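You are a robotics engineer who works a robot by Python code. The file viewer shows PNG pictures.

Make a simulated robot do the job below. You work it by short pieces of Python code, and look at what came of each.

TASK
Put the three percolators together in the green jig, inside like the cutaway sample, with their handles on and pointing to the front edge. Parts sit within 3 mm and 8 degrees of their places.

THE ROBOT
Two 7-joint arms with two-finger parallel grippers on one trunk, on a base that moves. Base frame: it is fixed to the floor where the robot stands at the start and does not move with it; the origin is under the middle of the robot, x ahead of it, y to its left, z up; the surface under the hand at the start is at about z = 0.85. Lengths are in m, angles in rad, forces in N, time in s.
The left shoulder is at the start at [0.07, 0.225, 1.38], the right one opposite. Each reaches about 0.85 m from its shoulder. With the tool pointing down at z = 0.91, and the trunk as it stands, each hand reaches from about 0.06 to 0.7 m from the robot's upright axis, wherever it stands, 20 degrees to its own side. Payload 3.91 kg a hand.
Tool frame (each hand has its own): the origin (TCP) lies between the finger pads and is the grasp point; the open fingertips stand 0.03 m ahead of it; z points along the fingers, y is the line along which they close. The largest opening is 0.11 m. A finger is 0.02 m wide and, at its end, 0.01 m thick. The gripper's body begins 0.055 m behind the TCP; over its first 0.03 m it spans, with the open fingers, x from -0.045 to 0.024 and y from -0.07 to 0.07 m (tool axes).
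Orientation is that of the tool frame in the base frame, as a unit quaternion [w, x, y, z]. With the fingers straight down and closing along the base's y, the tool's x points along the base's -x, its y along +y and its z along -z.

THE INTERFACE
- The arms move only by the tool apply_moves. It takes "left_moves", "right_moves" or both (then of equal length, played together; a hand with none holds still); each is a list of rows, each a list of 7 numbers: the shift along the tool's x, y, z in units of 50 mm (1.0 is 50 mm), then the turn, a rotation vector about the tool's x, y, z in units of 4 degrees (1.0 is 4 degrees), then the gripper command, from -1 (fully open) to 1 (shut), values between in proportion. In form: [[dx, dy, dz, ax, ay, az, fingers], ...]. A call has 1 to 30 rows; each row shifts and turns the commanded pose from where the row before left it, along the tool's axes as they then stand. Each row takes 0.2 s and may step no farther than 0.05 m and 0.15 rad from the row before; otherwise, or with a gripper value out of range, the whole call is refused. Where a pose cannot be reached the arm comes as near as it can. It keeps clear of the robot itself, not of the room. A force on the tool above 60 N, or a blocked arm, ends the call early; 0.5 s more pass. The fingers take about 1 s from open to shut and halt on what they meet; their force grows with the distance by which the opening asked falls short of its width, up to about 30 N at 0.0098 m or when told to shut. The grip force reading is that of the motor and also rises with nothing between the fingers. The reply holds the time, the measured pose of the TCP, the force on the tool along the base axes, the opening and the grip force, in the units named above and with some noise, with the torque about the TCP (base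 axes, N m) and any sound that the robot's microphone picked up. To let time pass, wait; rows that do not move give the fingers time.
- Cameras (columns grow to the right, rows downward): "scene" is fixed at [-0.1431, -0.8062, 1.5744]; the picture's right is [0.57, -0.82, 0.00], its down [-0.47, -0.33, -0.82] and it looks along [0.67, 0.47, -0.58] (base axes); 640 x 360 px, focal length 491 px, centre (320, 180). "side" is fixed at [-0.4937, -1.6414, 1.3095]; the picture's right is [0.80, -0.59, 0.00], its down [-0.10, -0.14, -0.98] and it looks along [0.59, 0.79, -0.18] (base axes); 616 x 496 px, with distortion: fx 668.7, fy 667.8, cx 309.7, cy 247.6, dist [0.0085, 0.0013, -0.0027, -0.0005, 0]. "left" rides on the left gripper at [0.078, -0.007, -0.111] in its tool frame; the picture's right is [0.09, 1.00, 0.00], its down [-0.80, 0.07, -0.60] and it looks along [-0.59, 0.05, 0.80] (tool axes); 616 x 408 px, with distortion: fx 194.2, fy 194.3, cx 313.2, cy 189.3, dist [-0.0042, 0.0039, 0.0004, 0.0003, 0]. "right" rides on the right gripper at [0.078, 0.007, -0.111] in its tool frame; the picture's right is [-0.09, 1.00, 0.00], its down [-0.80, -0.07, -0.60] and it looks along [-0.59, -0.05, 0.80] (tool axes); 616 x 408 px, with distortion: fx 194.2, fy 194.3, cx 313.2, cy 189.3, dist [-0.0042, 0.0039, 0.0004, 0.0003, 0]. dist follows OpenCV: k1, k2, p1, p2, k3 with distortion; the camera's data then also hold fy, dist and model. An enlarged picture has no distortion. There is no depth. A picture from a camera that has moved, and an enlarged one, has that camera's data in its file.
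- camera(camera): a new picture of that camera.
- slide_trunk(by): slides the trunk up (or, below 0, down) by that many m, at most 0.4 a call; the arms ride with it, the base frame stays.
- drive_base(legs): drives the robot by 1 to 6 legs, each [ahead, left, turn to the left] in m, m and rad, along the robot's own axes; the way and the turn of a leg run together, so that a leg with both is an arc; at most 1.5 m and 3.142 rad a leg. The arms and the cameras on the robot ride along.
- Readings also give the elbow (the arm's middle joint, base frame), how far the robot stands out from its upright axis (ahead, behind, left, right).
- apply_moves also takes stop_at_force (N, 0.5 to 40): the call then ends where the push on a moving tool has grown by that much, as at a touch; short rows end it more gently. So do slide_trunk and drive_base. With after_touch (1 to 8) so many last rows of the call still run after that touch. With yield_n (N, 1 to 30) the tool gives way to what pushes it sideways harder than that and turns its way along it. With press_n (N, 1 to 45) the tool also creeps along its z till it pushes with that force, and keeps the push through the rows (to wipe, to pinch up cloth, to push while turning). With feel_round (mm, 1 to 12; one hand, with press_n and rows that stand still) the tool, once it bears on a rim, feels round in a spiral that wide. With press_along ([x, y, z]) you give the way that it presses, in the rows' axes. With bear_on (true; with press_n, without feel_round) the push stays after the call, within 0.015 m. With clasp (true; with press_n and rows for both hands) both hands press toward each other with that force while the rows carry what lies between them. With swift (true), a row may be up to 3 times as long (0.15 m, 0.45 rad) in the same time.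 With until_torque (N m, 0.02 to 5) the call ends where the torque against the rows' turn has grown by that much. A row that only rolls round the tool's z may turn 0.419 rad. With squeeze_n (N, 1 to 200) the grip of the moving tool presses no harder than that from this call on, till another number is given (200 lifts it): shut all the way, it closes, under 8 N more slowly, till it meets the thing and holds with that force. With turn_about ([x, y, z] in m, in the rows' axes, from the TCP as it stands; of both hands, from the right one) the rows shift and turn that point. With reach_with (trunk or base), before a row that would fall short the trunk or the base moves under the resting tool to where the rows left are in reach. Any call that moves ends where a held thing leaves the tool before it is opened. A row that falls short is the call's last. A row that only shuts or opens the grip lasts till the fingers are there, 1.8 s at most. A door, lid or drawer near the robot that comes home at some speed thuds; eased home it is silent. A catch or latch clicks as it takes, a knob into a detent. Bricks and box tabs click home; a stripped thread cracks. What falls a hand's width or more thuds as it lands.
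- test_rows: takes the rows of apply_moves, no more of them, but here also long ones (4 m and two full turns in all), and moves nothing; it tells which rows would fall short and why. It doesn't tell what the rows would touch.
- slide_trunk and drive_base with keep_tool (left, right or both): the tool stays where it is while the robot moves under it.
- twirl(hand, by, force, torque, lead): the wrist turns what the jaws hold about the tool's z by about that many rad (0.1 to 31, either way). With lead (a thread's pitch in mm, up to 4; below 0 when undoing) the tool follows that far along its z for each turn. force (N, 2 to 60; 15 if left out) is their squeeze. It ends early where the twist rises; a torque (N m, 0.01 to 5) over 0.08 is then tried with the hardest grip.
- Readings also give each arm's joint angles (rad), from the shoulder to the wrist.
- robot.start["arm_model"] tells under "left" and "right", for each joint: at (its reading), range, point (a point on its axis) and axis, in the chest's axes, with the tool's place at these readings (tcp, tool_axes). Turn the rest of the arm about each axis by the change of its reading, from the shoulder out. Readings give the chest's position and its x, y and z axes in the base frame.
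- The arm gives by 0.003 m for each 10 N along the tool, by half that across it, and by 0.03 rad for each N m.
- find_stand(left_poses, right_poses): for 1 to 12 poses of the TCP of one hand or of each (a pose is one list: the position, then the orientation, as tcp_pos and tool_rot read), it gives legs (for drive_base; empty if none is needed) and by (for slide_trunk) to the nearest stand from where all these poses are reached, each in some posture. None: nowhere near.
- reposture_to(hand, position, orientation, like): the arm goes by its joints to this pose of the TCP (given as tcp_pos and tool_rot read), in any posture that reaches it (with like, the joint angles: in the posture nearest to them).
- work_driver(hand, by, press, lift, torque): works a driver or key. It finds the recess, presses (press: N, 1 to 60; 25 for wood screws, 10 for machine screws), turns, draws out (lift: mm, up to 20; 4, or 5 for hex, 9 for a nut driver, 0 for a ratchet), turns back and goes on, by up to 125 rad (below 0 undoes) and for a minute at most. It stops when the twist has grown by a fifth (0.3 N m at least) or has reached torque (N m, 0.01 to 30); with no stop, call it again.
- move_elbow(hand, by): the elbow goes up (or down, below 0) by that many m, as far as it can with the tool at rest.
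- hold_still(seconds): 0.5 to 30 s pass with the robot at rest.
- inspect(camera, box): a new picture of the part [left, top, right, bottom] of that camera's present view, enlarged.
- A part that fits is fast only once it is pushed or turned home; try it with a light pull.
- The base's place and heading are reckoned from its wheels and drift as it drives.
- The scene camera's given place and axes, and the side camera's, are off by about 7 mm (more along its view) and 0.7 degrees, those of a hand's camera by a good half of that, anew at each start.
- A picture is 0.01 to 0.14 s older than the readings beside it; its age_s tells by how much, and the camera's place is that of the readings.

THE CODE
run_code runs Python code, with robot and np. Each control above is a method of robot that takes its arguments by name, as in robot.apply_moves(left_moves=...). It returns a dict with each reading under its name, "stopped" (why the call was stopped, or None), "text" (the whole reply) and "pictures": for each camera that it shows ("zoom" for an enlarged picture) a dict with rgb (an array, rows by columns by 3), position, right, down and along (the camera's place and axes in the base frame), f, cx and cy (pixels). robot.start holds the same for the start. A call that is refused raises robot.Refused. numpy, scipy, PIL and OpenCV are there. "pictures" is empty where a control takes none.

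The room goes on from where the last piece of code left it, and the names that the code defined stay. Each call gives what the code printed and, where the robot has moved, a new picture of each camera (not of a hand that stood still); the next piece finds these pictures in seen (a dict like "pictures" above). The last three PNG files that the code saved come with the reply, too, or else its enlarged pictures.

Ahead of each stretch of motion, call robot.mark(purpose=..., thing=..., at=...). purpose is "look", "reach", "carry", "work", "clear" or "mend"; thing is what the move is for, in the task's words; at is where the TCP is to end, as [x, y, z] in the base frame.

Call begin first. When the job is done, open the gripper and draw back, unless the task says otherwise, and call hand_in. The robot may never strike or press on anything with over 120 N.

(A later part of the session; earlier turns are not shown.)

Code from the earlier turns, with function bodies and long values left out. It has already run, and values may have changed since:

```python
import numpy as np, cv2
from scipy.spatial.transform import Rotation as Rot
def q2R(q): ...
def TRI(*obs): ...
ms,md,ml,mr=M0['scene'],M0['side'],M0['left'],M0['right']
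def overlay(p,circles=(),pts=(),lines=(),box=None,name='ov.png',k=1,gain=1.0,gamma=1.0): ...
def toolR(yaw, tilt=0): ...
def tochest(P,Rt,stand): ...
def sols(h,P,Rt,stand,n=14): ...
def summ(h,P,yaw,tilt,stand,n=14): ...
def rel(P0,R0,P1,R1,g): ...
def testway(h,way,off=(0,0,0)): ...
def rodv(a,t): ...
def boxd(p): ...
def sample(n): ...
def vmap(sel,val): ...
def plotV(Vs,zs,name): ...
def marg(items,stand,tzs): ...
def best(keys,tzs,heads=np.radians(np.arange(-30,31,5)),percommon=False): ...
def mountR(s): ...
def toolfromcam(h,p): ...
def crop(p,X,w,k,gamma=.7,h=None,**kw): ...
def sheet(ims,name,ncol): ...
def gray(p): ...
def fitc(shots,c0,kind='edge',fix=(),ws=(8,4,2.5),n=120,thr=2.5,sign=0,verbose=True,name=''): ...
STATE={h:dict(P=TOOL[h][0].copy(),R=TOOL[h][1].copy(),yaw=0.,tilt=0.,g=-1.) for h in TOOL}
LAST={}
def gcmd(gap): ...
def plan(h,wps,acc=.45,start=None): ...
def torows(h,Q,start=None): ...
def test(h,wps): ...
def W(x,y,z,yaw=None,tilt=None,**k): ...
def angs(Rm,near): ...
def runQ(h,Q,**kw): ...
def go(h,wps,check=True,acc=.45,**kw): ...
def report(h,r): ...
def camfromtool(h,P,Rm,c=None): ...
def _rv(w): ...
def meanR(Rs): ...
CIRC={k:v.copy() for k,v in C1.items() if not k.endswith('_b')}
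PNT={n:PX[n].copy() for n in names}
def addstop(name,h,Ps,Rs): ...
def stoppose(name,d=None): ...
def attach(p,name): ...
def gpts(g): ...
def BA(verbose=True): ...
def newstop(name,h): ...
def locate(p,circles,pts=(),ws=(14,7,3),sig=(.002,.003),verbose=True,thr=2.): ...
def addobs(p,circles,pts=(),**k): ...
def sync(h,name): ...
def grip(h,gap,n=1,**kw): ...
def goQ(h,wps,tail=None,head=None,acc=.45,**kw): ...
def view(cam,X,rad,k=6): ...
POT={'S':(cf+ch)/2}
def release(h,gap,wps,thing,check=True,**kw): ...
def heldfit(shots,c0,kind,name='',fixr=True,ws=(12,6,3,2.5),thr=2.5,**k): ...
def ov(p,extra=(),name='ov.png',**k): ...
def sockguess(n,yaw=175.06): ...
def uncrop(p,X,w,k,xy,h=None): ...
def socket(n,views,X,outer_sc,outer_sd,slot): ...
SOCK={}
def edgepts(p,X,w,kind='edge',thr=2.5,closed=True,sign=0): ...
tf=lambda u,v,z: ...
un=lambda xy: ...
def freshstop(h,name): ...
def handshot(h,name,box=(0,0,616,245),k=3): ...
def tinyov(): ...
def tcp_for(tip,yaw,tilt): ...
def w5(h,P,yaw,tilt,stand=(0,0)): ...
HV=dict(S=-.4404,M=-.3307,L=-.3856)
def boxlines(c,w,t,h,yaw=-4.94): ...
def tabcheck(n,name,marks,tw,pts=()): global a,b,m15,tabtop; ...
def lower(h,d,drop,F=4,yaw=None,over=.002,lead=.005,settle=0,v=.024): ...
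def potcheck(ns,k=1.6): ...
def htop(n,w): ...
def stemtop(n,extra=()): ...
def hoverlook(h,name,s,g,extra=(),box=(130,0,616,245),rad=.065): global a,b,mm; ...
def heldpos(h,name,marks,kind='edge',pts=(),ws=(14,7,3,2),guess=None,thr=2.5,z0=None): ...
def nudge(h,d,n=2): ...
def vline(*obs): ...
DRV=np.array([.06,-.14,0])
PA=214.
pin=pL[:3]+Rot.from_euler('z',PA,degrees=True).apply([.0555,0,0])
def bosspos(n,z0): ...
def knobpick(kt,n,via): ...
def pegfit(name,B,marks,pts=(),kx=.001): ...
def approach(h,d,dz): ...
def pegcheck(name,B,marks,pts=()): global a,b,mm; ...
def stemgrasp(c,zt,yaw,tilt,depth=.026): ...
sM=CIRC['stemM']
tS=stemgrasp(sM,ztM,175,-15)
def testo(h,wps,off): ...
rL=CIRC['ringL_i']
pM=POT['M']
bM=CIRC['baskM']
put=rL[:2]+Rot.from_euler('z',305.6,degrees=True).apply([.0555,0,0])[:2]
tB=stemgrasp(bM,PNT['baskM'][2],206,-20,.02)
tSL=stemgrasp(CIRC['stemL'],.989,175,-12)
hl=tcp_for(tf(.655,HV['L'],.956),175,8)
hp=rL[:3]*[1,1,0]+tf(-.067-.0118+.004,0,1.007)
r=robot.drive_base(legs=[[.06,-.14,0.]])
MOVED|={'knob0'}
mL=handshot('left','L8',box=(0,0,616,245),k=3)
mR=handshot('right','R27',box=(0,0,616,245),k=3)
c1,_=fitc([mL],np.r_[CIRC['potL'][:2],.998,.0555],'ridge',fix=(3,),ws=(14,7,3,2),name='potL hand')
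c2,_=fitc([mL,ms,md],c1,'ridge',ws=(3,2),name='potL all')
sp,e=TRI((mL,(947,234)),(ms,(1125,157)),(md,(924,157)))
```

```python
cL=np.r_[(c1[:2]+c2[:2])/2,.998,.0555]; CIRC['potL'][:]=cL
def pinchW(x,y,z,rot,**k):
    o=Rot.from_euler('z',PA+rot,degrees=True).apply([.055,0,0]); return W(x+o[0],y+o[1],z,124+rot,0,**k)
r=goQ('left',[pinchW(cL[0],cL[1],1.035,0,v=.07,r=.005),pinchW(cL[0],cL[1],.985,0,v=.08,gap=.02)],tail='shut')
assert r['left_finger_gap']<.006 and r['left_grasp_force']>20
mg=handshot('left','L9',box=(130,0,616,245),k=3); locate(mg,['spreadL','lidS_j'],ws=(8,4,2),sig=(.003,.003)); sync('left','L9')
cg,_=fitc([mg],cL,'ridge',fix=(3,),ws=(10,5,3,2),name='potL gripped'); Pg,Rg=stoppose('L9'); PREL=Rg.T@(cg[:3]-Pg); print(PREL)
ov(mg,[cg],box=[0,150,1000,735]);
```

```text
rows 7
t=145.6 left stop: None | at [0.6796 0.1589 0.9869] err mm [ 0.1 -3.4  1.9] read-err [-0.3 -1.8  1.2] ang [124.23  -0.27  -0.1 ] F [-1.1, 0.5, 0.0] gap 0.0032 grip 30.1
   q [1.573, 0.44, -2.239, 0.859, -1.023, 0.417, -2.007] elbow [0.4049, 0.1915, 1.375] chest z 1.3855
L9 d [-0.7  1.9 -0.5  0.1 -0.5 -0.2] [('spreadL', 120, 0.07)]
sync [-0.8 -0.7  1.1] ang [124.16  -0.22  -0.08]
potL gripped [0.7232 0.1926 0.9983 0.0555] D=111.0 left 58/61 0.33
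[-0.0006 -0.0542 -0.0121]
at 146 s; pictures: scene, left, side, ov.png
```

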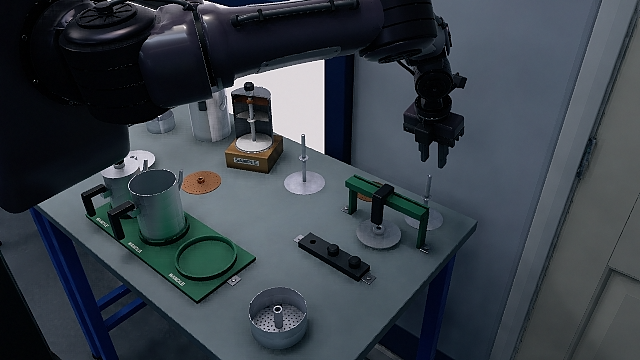

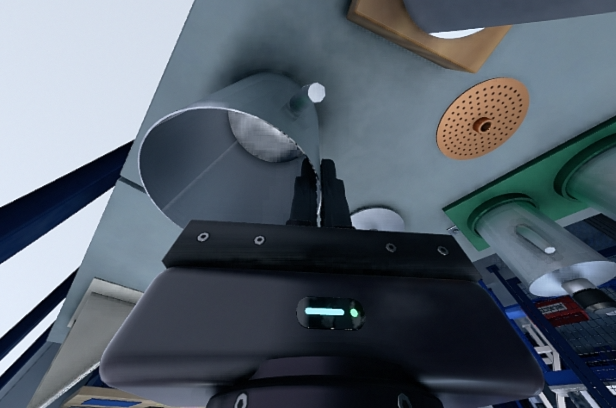

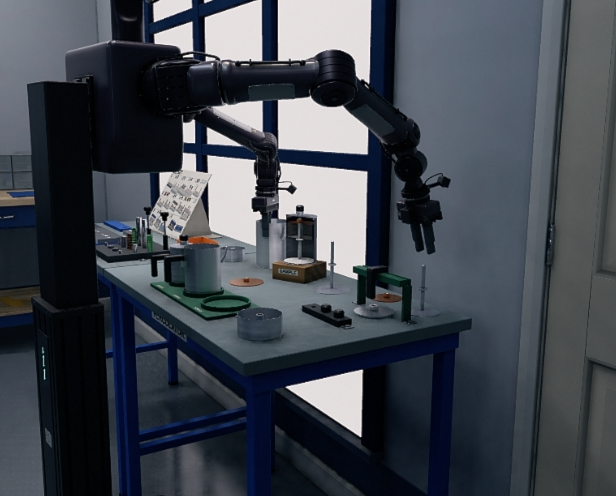

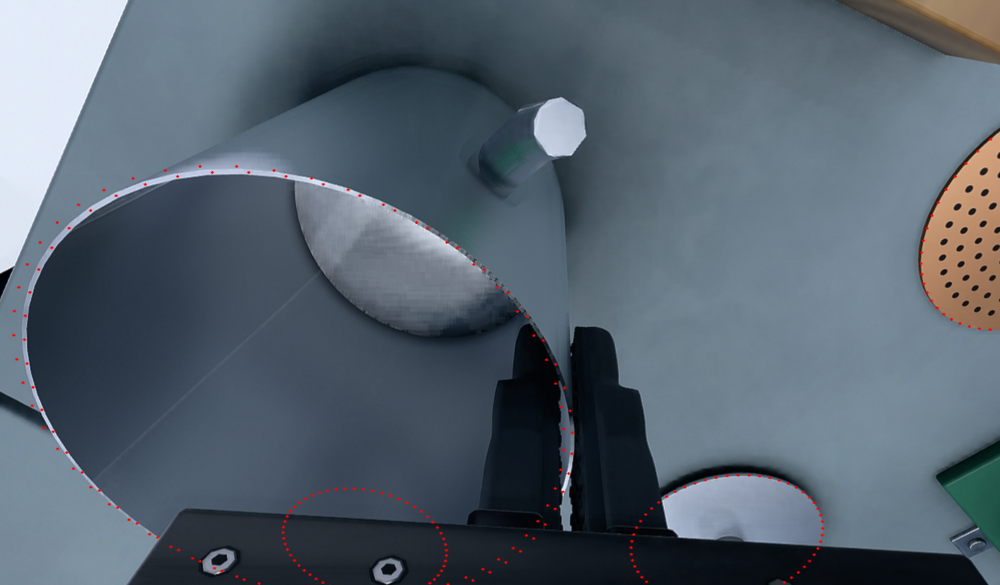

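```python
MOVED.add('potL'); rL=CIRC['ringL_i']
def pinchW(x,y,z,rot,**k):
    o=toolR(124+rot,0)@PREL; return W(x-o[0],y-o[1],z,124+rot,0,**k)
zc=1.028; e=pinchW(rL[0],rL[1],1.018,90.05,v=.06)
robot.mark(purpose='carry',thing='large percolator pot',at=[float(e['p'][0]),float(e['p'][1]),.996])
r=go('left',[pinchW(cg[0],cg[1],zc,0,v=.08,r=.025),pinchW(.56,.17,zc,3,r=.08,v=.19),pinchW(.52,0,zc,28,r=.08,v=.19),pinchW(.49,-.185,zc,62,r=.07,v=.19),pinchW(rL[0],rL[1],zc,90.05,r=.009,v=.17),e],acc=.35)
mm=handshot('left','L10',box=(0,0,616,245),k=3)
X=[rL[0],rL[1],.945]; a=view('scene',X,.11); b=view('side',X,.11)
P,Rm=stoppose('L10'); g=np.r_[P+Rm@PREL,.0555]
ov(mm,[g]); sheet([overlay(x,[g,g-[0,0,.15,-.0005],rL],name=None,gamma=.7,k=1.2) for x in (a,b)],'z1.png',2); print(r['left_moment'])
```

```text
rows 22
t=151.1 left stop: None | at [ 0.3577 -0.2375  1.0159] err mm [ 0.5 -2.9 -2.1] read-err [ 1.6 -1.5 -3.4] ang [213.83  -0.2    0.02] F [-0.4, 0.7, -3.6] gap 0.0032 grip 29.6
   q [1.641, -0.126, -1.915, 1.799, -1.211, -0.019, 0.93] elbow [0.4238, 0.023, 1.3844] chest z 1.368
[-0.17, -0.15, -0.01]
at 151 s; pictures: scene, left, side, ov.png, z1.png
```

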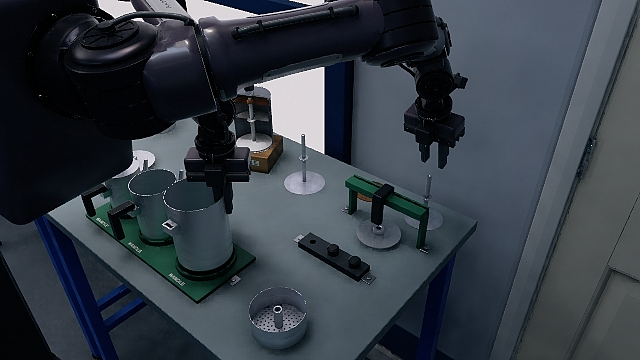

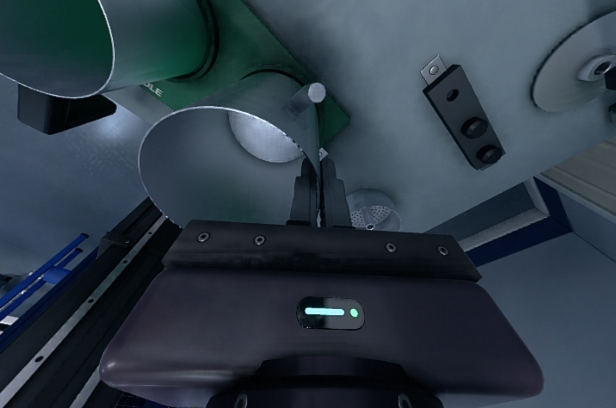

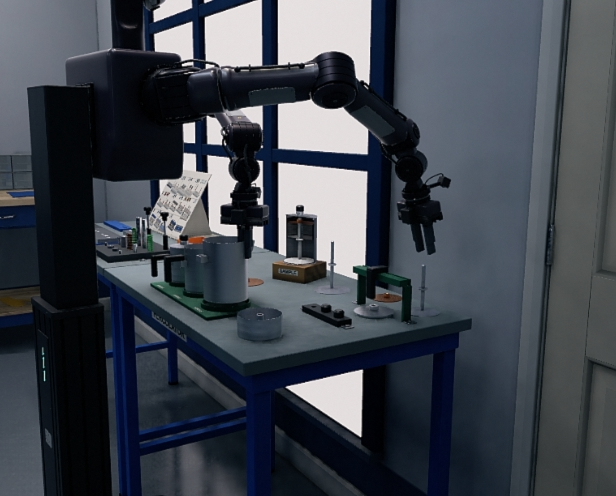

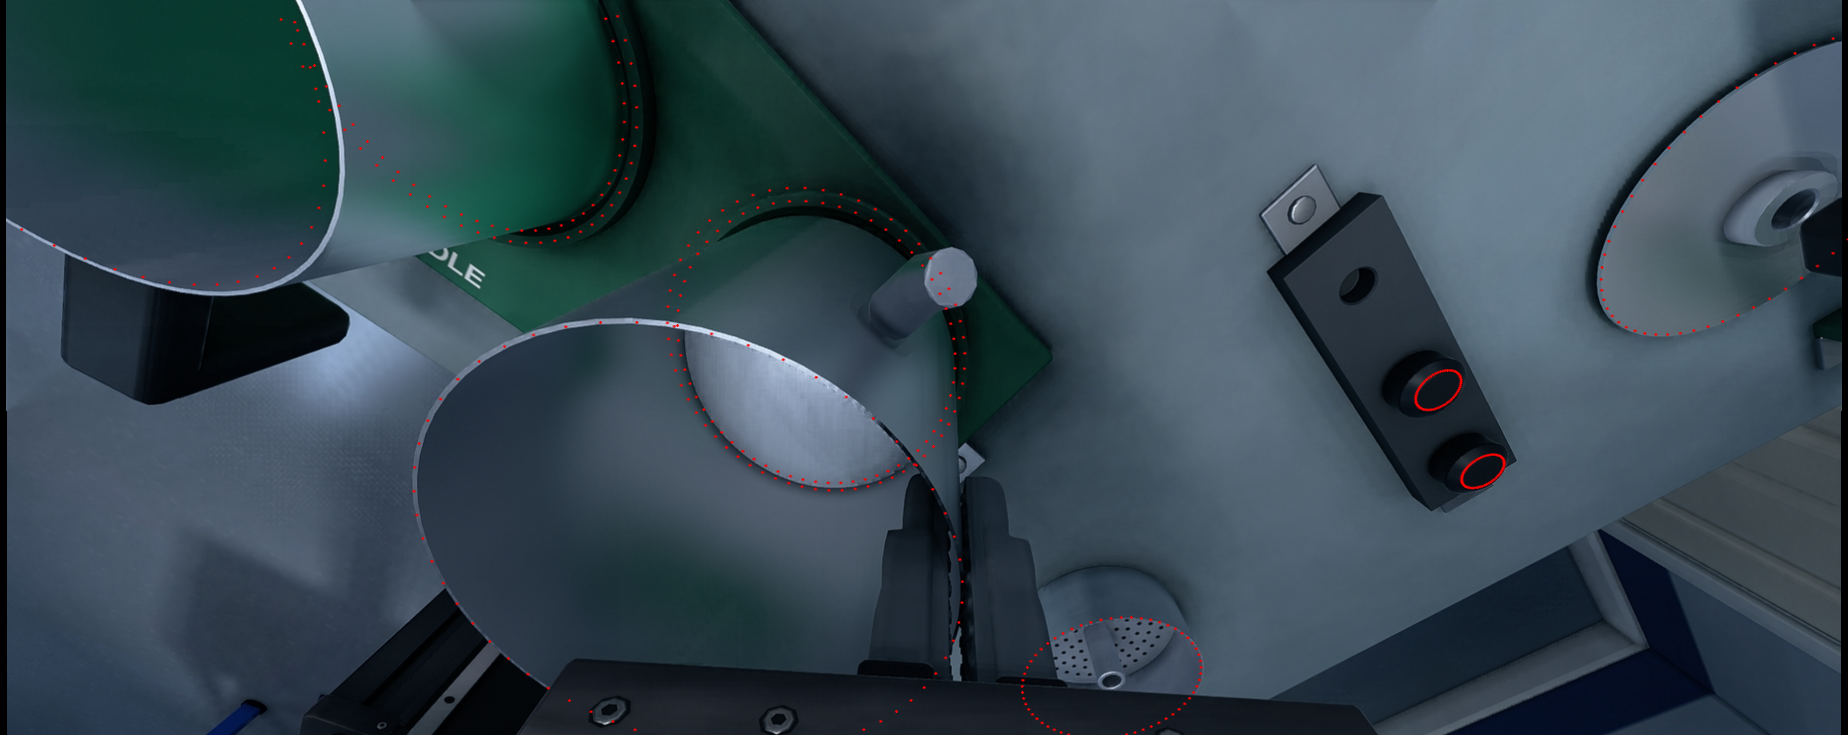

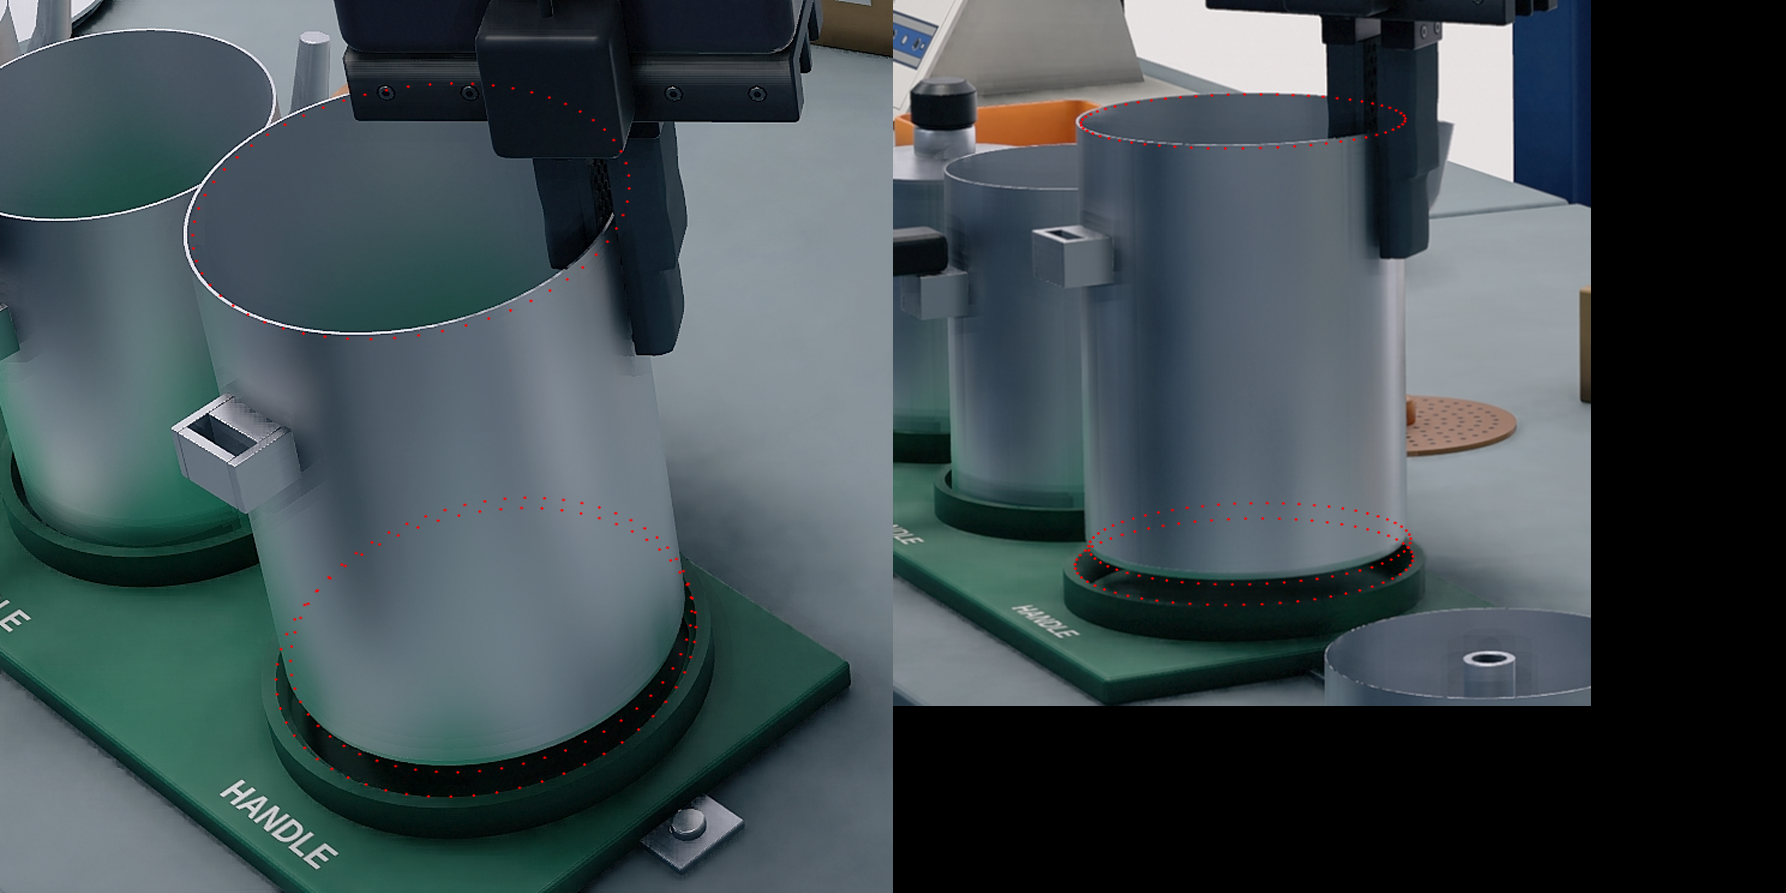

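```python
locate(mm,['potM_j','lidM',('baskL',(-30,100)),'knob1','knob2'],[('scrKL',(1302,209)),('jigBR',(1051,357)),('baskL',(1111,680))],ws=(18,9,4,2),sig=(.004,.003),thr=1.5); sync('left','L10'); P,Rm=stoppose('L10')
ch,_=fitc([mm],np.r_[P+Rm@PREL,.0555],'ridge',fix=(3,),ws=(6,3,2),name='rim hand'); cf,_=fitc([a,b],ch,'ridge',fix=(3,),ws=(5,3,2),name='rim fixed')
cbt,_=fitc([(a,(140,290)),(b,(160,300))],cf-[0,0,.15,-.0005],fix=(3,),ws=(5,3,2),name='foot')
print('ring',rL)
sheet([overlay(x,[cf,cbt],name=None,gamma=.7,k=.8) for x in (a,b)],'z1.png',2)
DRIFT=np.array([-.0007,.0018,-.0003])
def freshstop(h,name):
    p=robot.camera(camera=h)['pictures'][h]; P,Rm=toolfromcam(h,p); addstop(name,h,[P+DRIFT,np.array(LAST[h+'_tcp_pos'])+DRIFT],[Rm,q2R(LAST[h+'_tool_rot']),STATE[h]['R']])
mid=(cf+ch+cbt)/3; assert np.abs(cbt-cf)[:2].max()<.0025
r=lower('left',rL[:3]-mid[:3],cf[2]-1.0082,F=5,over=.003,lead=.001)
a=view('scene',[rL[0],rL[1],.98],.085); b=view('side',[rL[0],rL[1],.98],.085)
cf,_=fitc([a,b],np.r_[rL[:2],1.008,.0555],'ridge',fix=(3,),ws=(6,3,2),name='rim now'); print('off ring',np.round((cf-rL)[:2]*1e3,1))
```

```text
L10 d [-0.1  1.9  0.7  3.5 -6.8 -3.6] [('potM_j', 44, 0.11), ('lidM', 74, 0.88), ('baskL', 34, 0.36), ('knob1', 116, 0.61), ('knob2', 116, 0.52)]
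sync [ 1.  -0.2 -2.1] ang [213.7   -0.58   0.08]
rim hand [ 0.327  -0.1898  1.0272  0.0555] D=111.0 left 54/57 0.34
rim fixed [ 0.3273 -0.1899  1.0281  0.0555] D=111.0 scene 74/77 0.49|side 69/72 0.58
foot [ 0.3278 -0.1897  0.8784  0.056 ] D=112.0 scene 50/50 0.67|side 46/46 0.29
ring [ 0.3264 -0.1901  0.8706  0.0588]
shift mm [-1.  -0.3  0. ] drop 19.9 rows 6
t=153.1 left stop: stopped in row 6 (left hand): the force on the tool changed by as much as was asked; the commanded pose now lies on the row's line, as far along as the tool got | at [ 0.3572 -0.237   0.9968] err mm [-0.  -1.8  3.8] read-err [ 0.4 -1.8  2.8] ang [213.8    0.02   0.02] F [-1.0, 0.1, -3.7] gap 0.0032 grip 30.1
   q [1.604, -0.134, -1.953, 1.77, -1.185, -0.049, 0.911] elbow [0.4237, 0.0208, 1.3719] chest z 1.368
    ["stopped in row 6 (left hand): the force on the tool changed by as much as was asked; the commanded pose now lies on the row's line, as far along as the tool got"]
rim now [ 0.3276 -0.1889  1.009   0.0555] D=111.0 scene 73/74 0.52|side 76/77 0.43
off ring [1.2 1.2]
at 153 s; pictures: scene, left, side, z1.png
```

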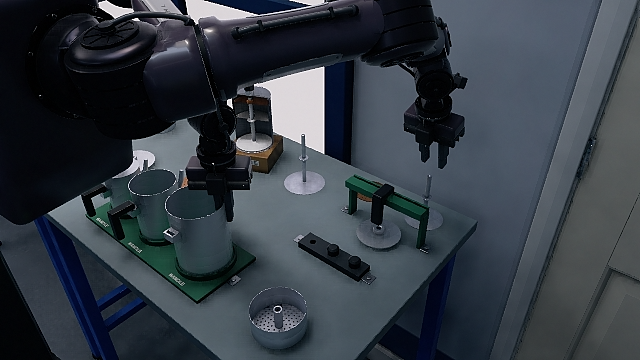

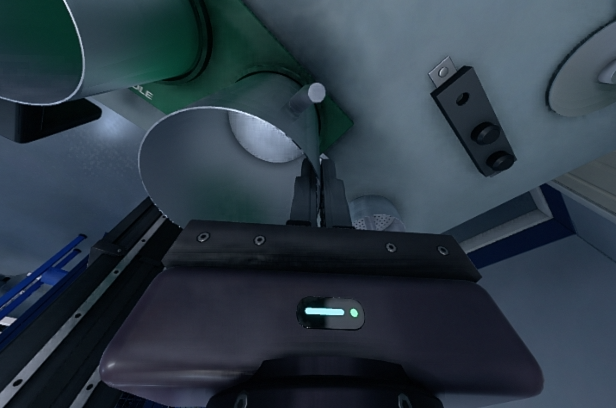

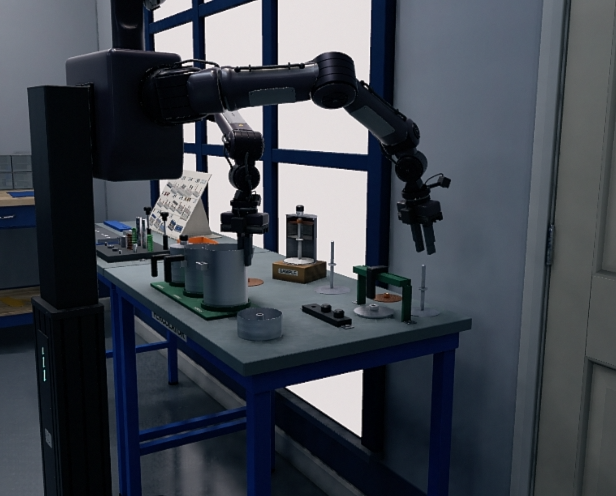

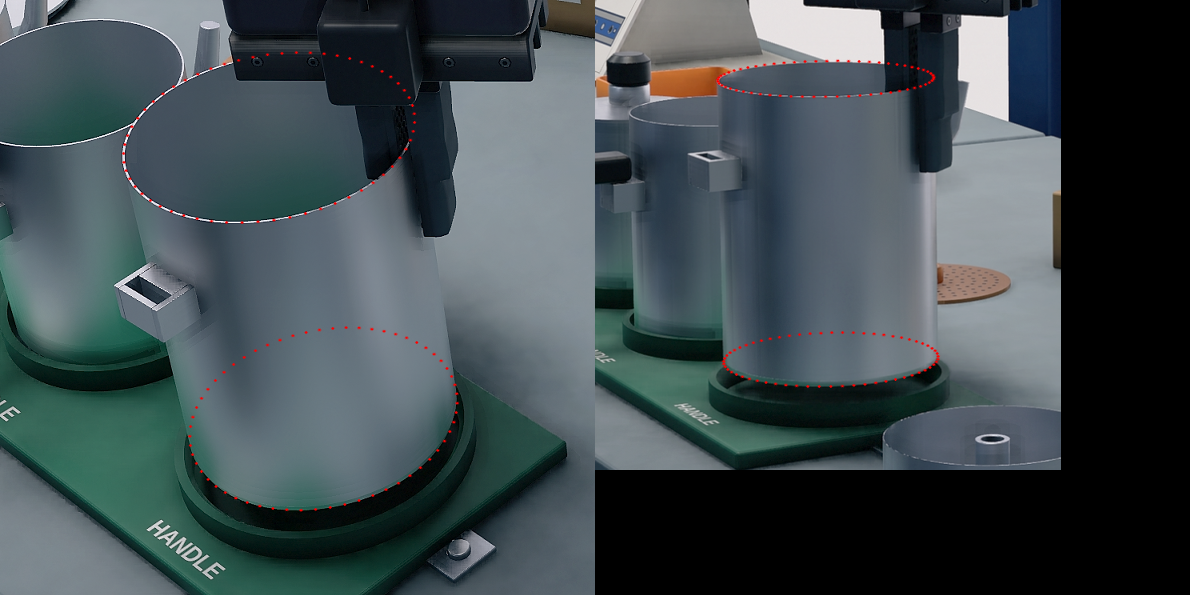

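```python
STATE['left']['P']=cf[:3]-toolR(214.05,0)@PREL
r=nudge('left',[-.001,-.001,-.0004])
a=view('scene',[rL[0],rL[1],.98],.085); b=view('side',[rL[0],rL[1],.98],.085)
cf,_=fitc([a,b],np.r_[rL[:2],1.008,.0555],'ridge',fix=(3,),ws=(6,3,2),name='rim now'); print('off ring',np.round((cf-rL)[:2]*1e3,1)); tinyov()
```

```text
t=153.5 left stop: None | at [ 0.3579 -0.2381  0.9964] err mm [ 0.5 -3.6 -0. ] read-err [-0.4 -2.6 -0.2] ang [213.79  -0.23   0.14] F [0.7, 0.5, -3.8] gap 0.0032 grip 30.0
   q [1.604, -0.14, -1.953, 1.768, -1.187, -0.051, 0.913] elbow [0.4224, 0.0181, 1.3709] chest z 1.368
rim now [ 0.3273 -0.1895  1.0087  0.0555] D=111.0 scene 74/76 0.32|side 76/79 0.58
off ring [0.9 0.6]
at 154 s; pictures: scene, side, t.png
```

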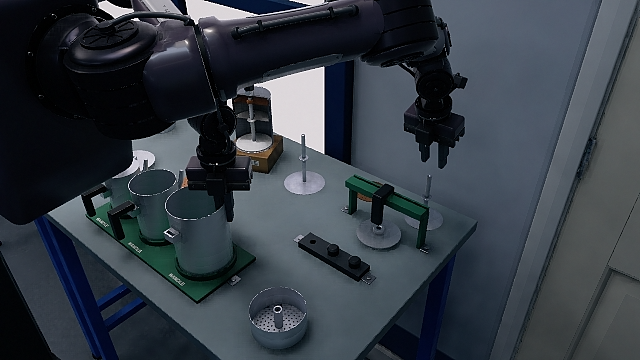

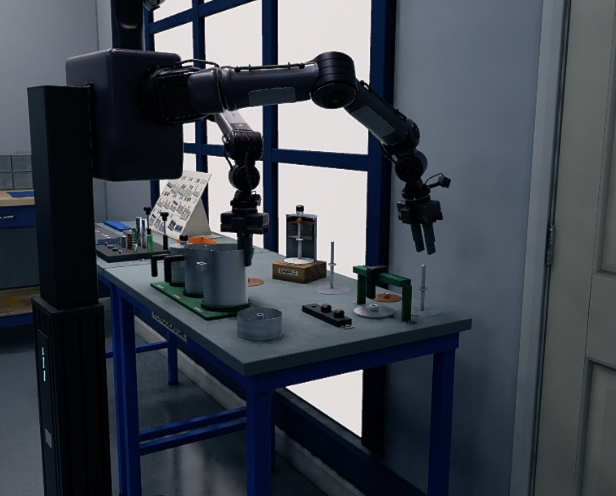

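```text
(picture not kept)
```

```python
P=STATE['left']['P']
r=release('left',.024,[W(P[0],P[1],1.08,r=.025,v=.13),W(.48,.08,1.07,210,-8,gap=.03,r=.09),W(tB[0],tB[1],1.0,206,-20,r=.04),W(tB[0],tB[1],tB[2]+.043,v=.1)],'large percolator pot')
POT['L']=cf.copy(); cs,a,b=potcheck('ML',.9); POT['L']=cs[1]; CIRC['potL_j']=POT['L']; POT['M'][:]=cs[0]
Xs=sockguess('L'); SV=(view('scene',Xs,.03),view('side',Xs,.03)); sheet([crop(x,Xs,45,6) for x in SV],'z1.png',2)
```

```text
rows 23
t=159.5 left stop: None | at [0.654  0.3404 0.9393] err mm [-0.1 -3.1  0.3] read-err [-0.3 -1.4  0.6] ang [206.12 -19.83  -0.1 ] F [0.2, -0.1, -0.2] gap 0.0292 grip 0.2
   q [1.489, 0.908, -2.136, 1.077, -0.716, 0.003, -0.827] elbow [0.3256, 0.3056, 1.3423] chest z 1.3681
potM [ 0.3389 -0.0453  0.9887  0.0475] D=95.1 scene 120/120 0.30|side 73/80 0.44
   moved mm [-0.2 -0.2  0.2] off ring [-0.1  0.6]
potL [ 0.327  -0.1901  1.0085  0.0555] D=111.0 scene 120/120 0.11|side 97/114 0.51
   moved mm [-0.3 -0.7 -0.2] off ring [ 0.6 -0. ]
at 160 s; pictures: scene, left, side, z2.png, z1.png
```

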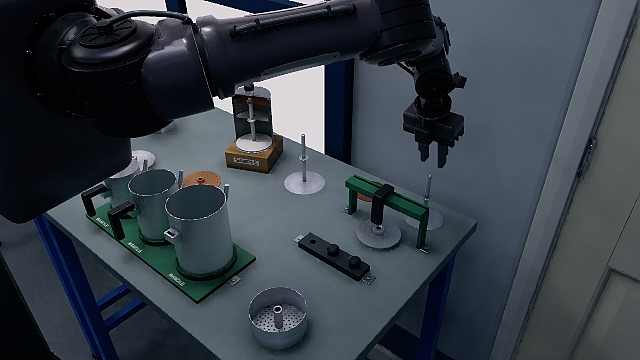

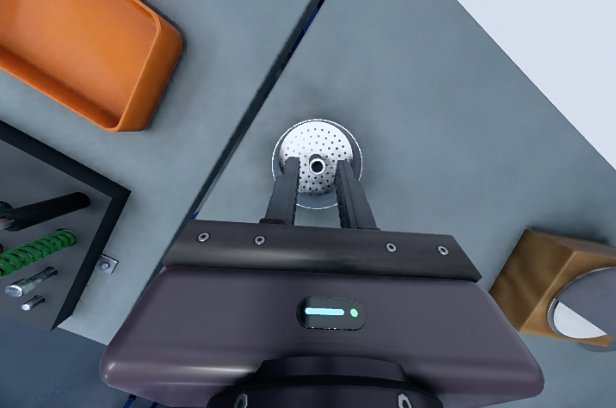

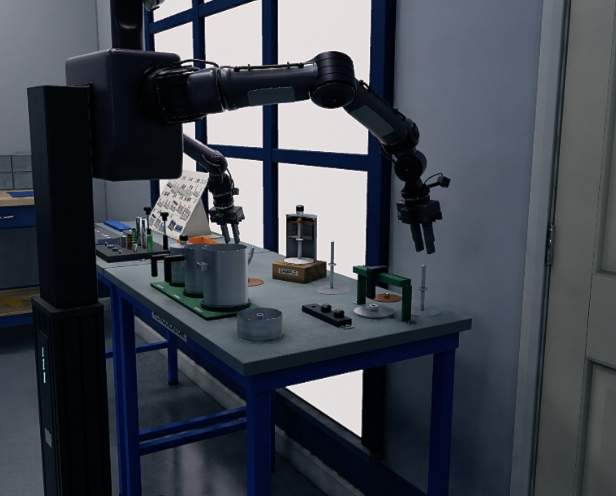

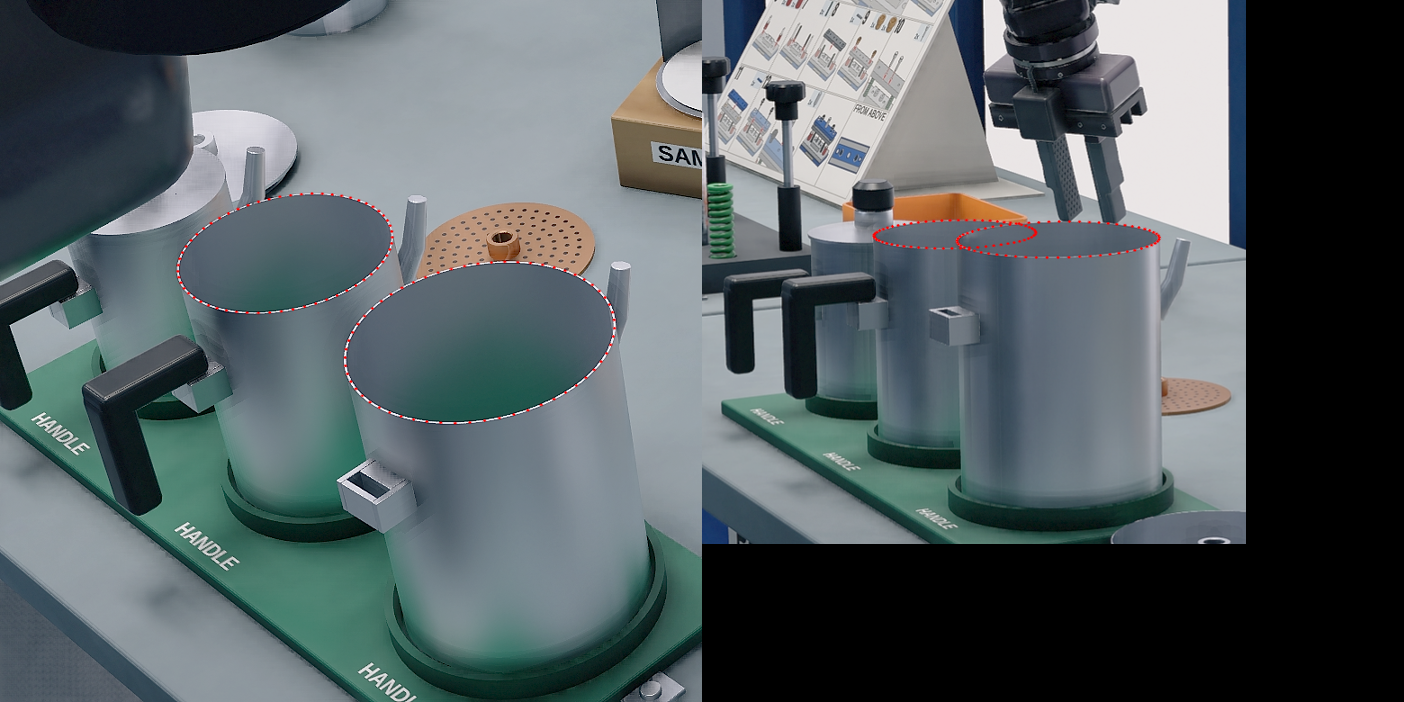

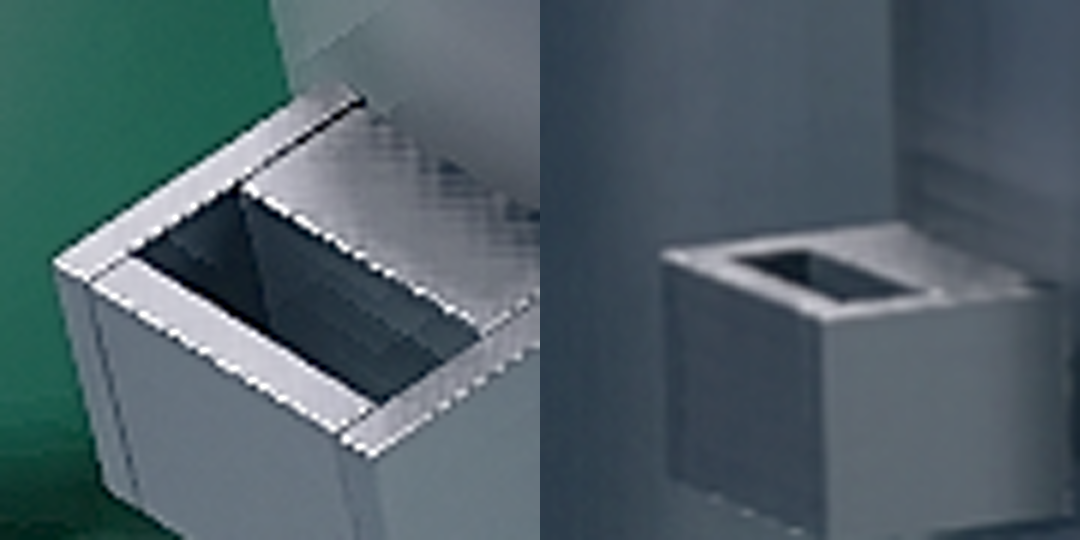

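```python
SOCK['L']=socket('L',SV,Xs,[(54,265),(372,460)],[(122,255),(285,320)],[(130,254),(240,185),(484,334),(376,406)])
mm=handshot('right','R28',box=(80,60,420,245),k=3); locate(mm,['stemM','spreadM','stemL'],ws=(6,3,2),sig=(.003,.003)); sync('right','R28')
robot.mark(purpose='reach',thing='medium percolator stem',at=list(map(float,tS)))
r=goQ('right',[W(tS[0],tS[1],tS[2]+.035,v=.07,r=.008),W(*tS,v=.07,gap=.026)],tail='shut')
assert .006<r['right_finger_gap']<.012
MOVED.add('stemM'); SREL=toolR(175,-15).T@(sM[:3]-tS); pM=POT['M']
g=np.r_[pM[:2],pM[2]+.010,sM[3]]; hv=g[:3]-toolR(240,-15)@SREL
robot.mark(purpose='carry',thing='medium percolator stem',at=[float(hv[0]),float(hv[1]),.985])
r=go('right',[W(tS[0],tS[1],1.15,r=.04,v=.17),W(.5,-.16,1.155,210,r=.09),W(hv[0],hv[1],1.155,240,r=.025),W(*hv,v=.05)])
hoverlook('right','R29',pM,g,[pM],box=(100,0,580,245),rad=.075)
```

```text
L outer [(array([ 0.2542, -0.1751,  0.9743]), array([0., 0.])), (array([ 0.2535, -0.2   ,  0.9741]), array([0., 0.]))]
centre [ 0.2602 -0.1875  0.9742] r 0.0669 dir 177.8 below rim 0.0343 w 0.019497144016754744 0.0193224797424427 t 0.006875279194361517 0.006887826214356524
R28 d [-0.   0.1  0.7 -0.5 -0.1  1.3] [('stemM', 106, 0.08), ('spreadM', 120, 0.14), ('stemL', 117, 0.18)]
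sync [-0.4  2.9  1.6] ang [175.27 -14.93   0.21]
rows 6
t=162.0 right stop: None | at [ 0.7096 -0.4993  0.9714] err mm [ 1.6 -1.3 -0.7] read-err [ 0.7 -1.7 -0.2] ang [175.35 -15.04   0.09] F [0.3, -0.4, 0.2] gap 0.0088 grip 30.1
   q [1.536, 0.623, -2.162, 0.976, -0.796, 0.162, -0.986] elbow [0.3802, -0.5349, 1.3596] chest z 1.3805
rows 22
t=167.4 right stop: None | at [ 0.3335 -0.0497  1.1211] err mm [-3.3 -0.7  1. ] read-err [-0.3 -2.1 -0.3] ang [240.27 -14.65  -0.07] F [-0.4, 0.3, 0.4] gap 0.0088 grip 30.6
   q [1.892, 0.016, -1.777, 2.154, -1.107, -0.072, -0.482] elbow [0.4153, -0.3562, 1.469] chest z 1.3803
at 167 s; pictures: scene, right, side, ov.png, z1.png
```

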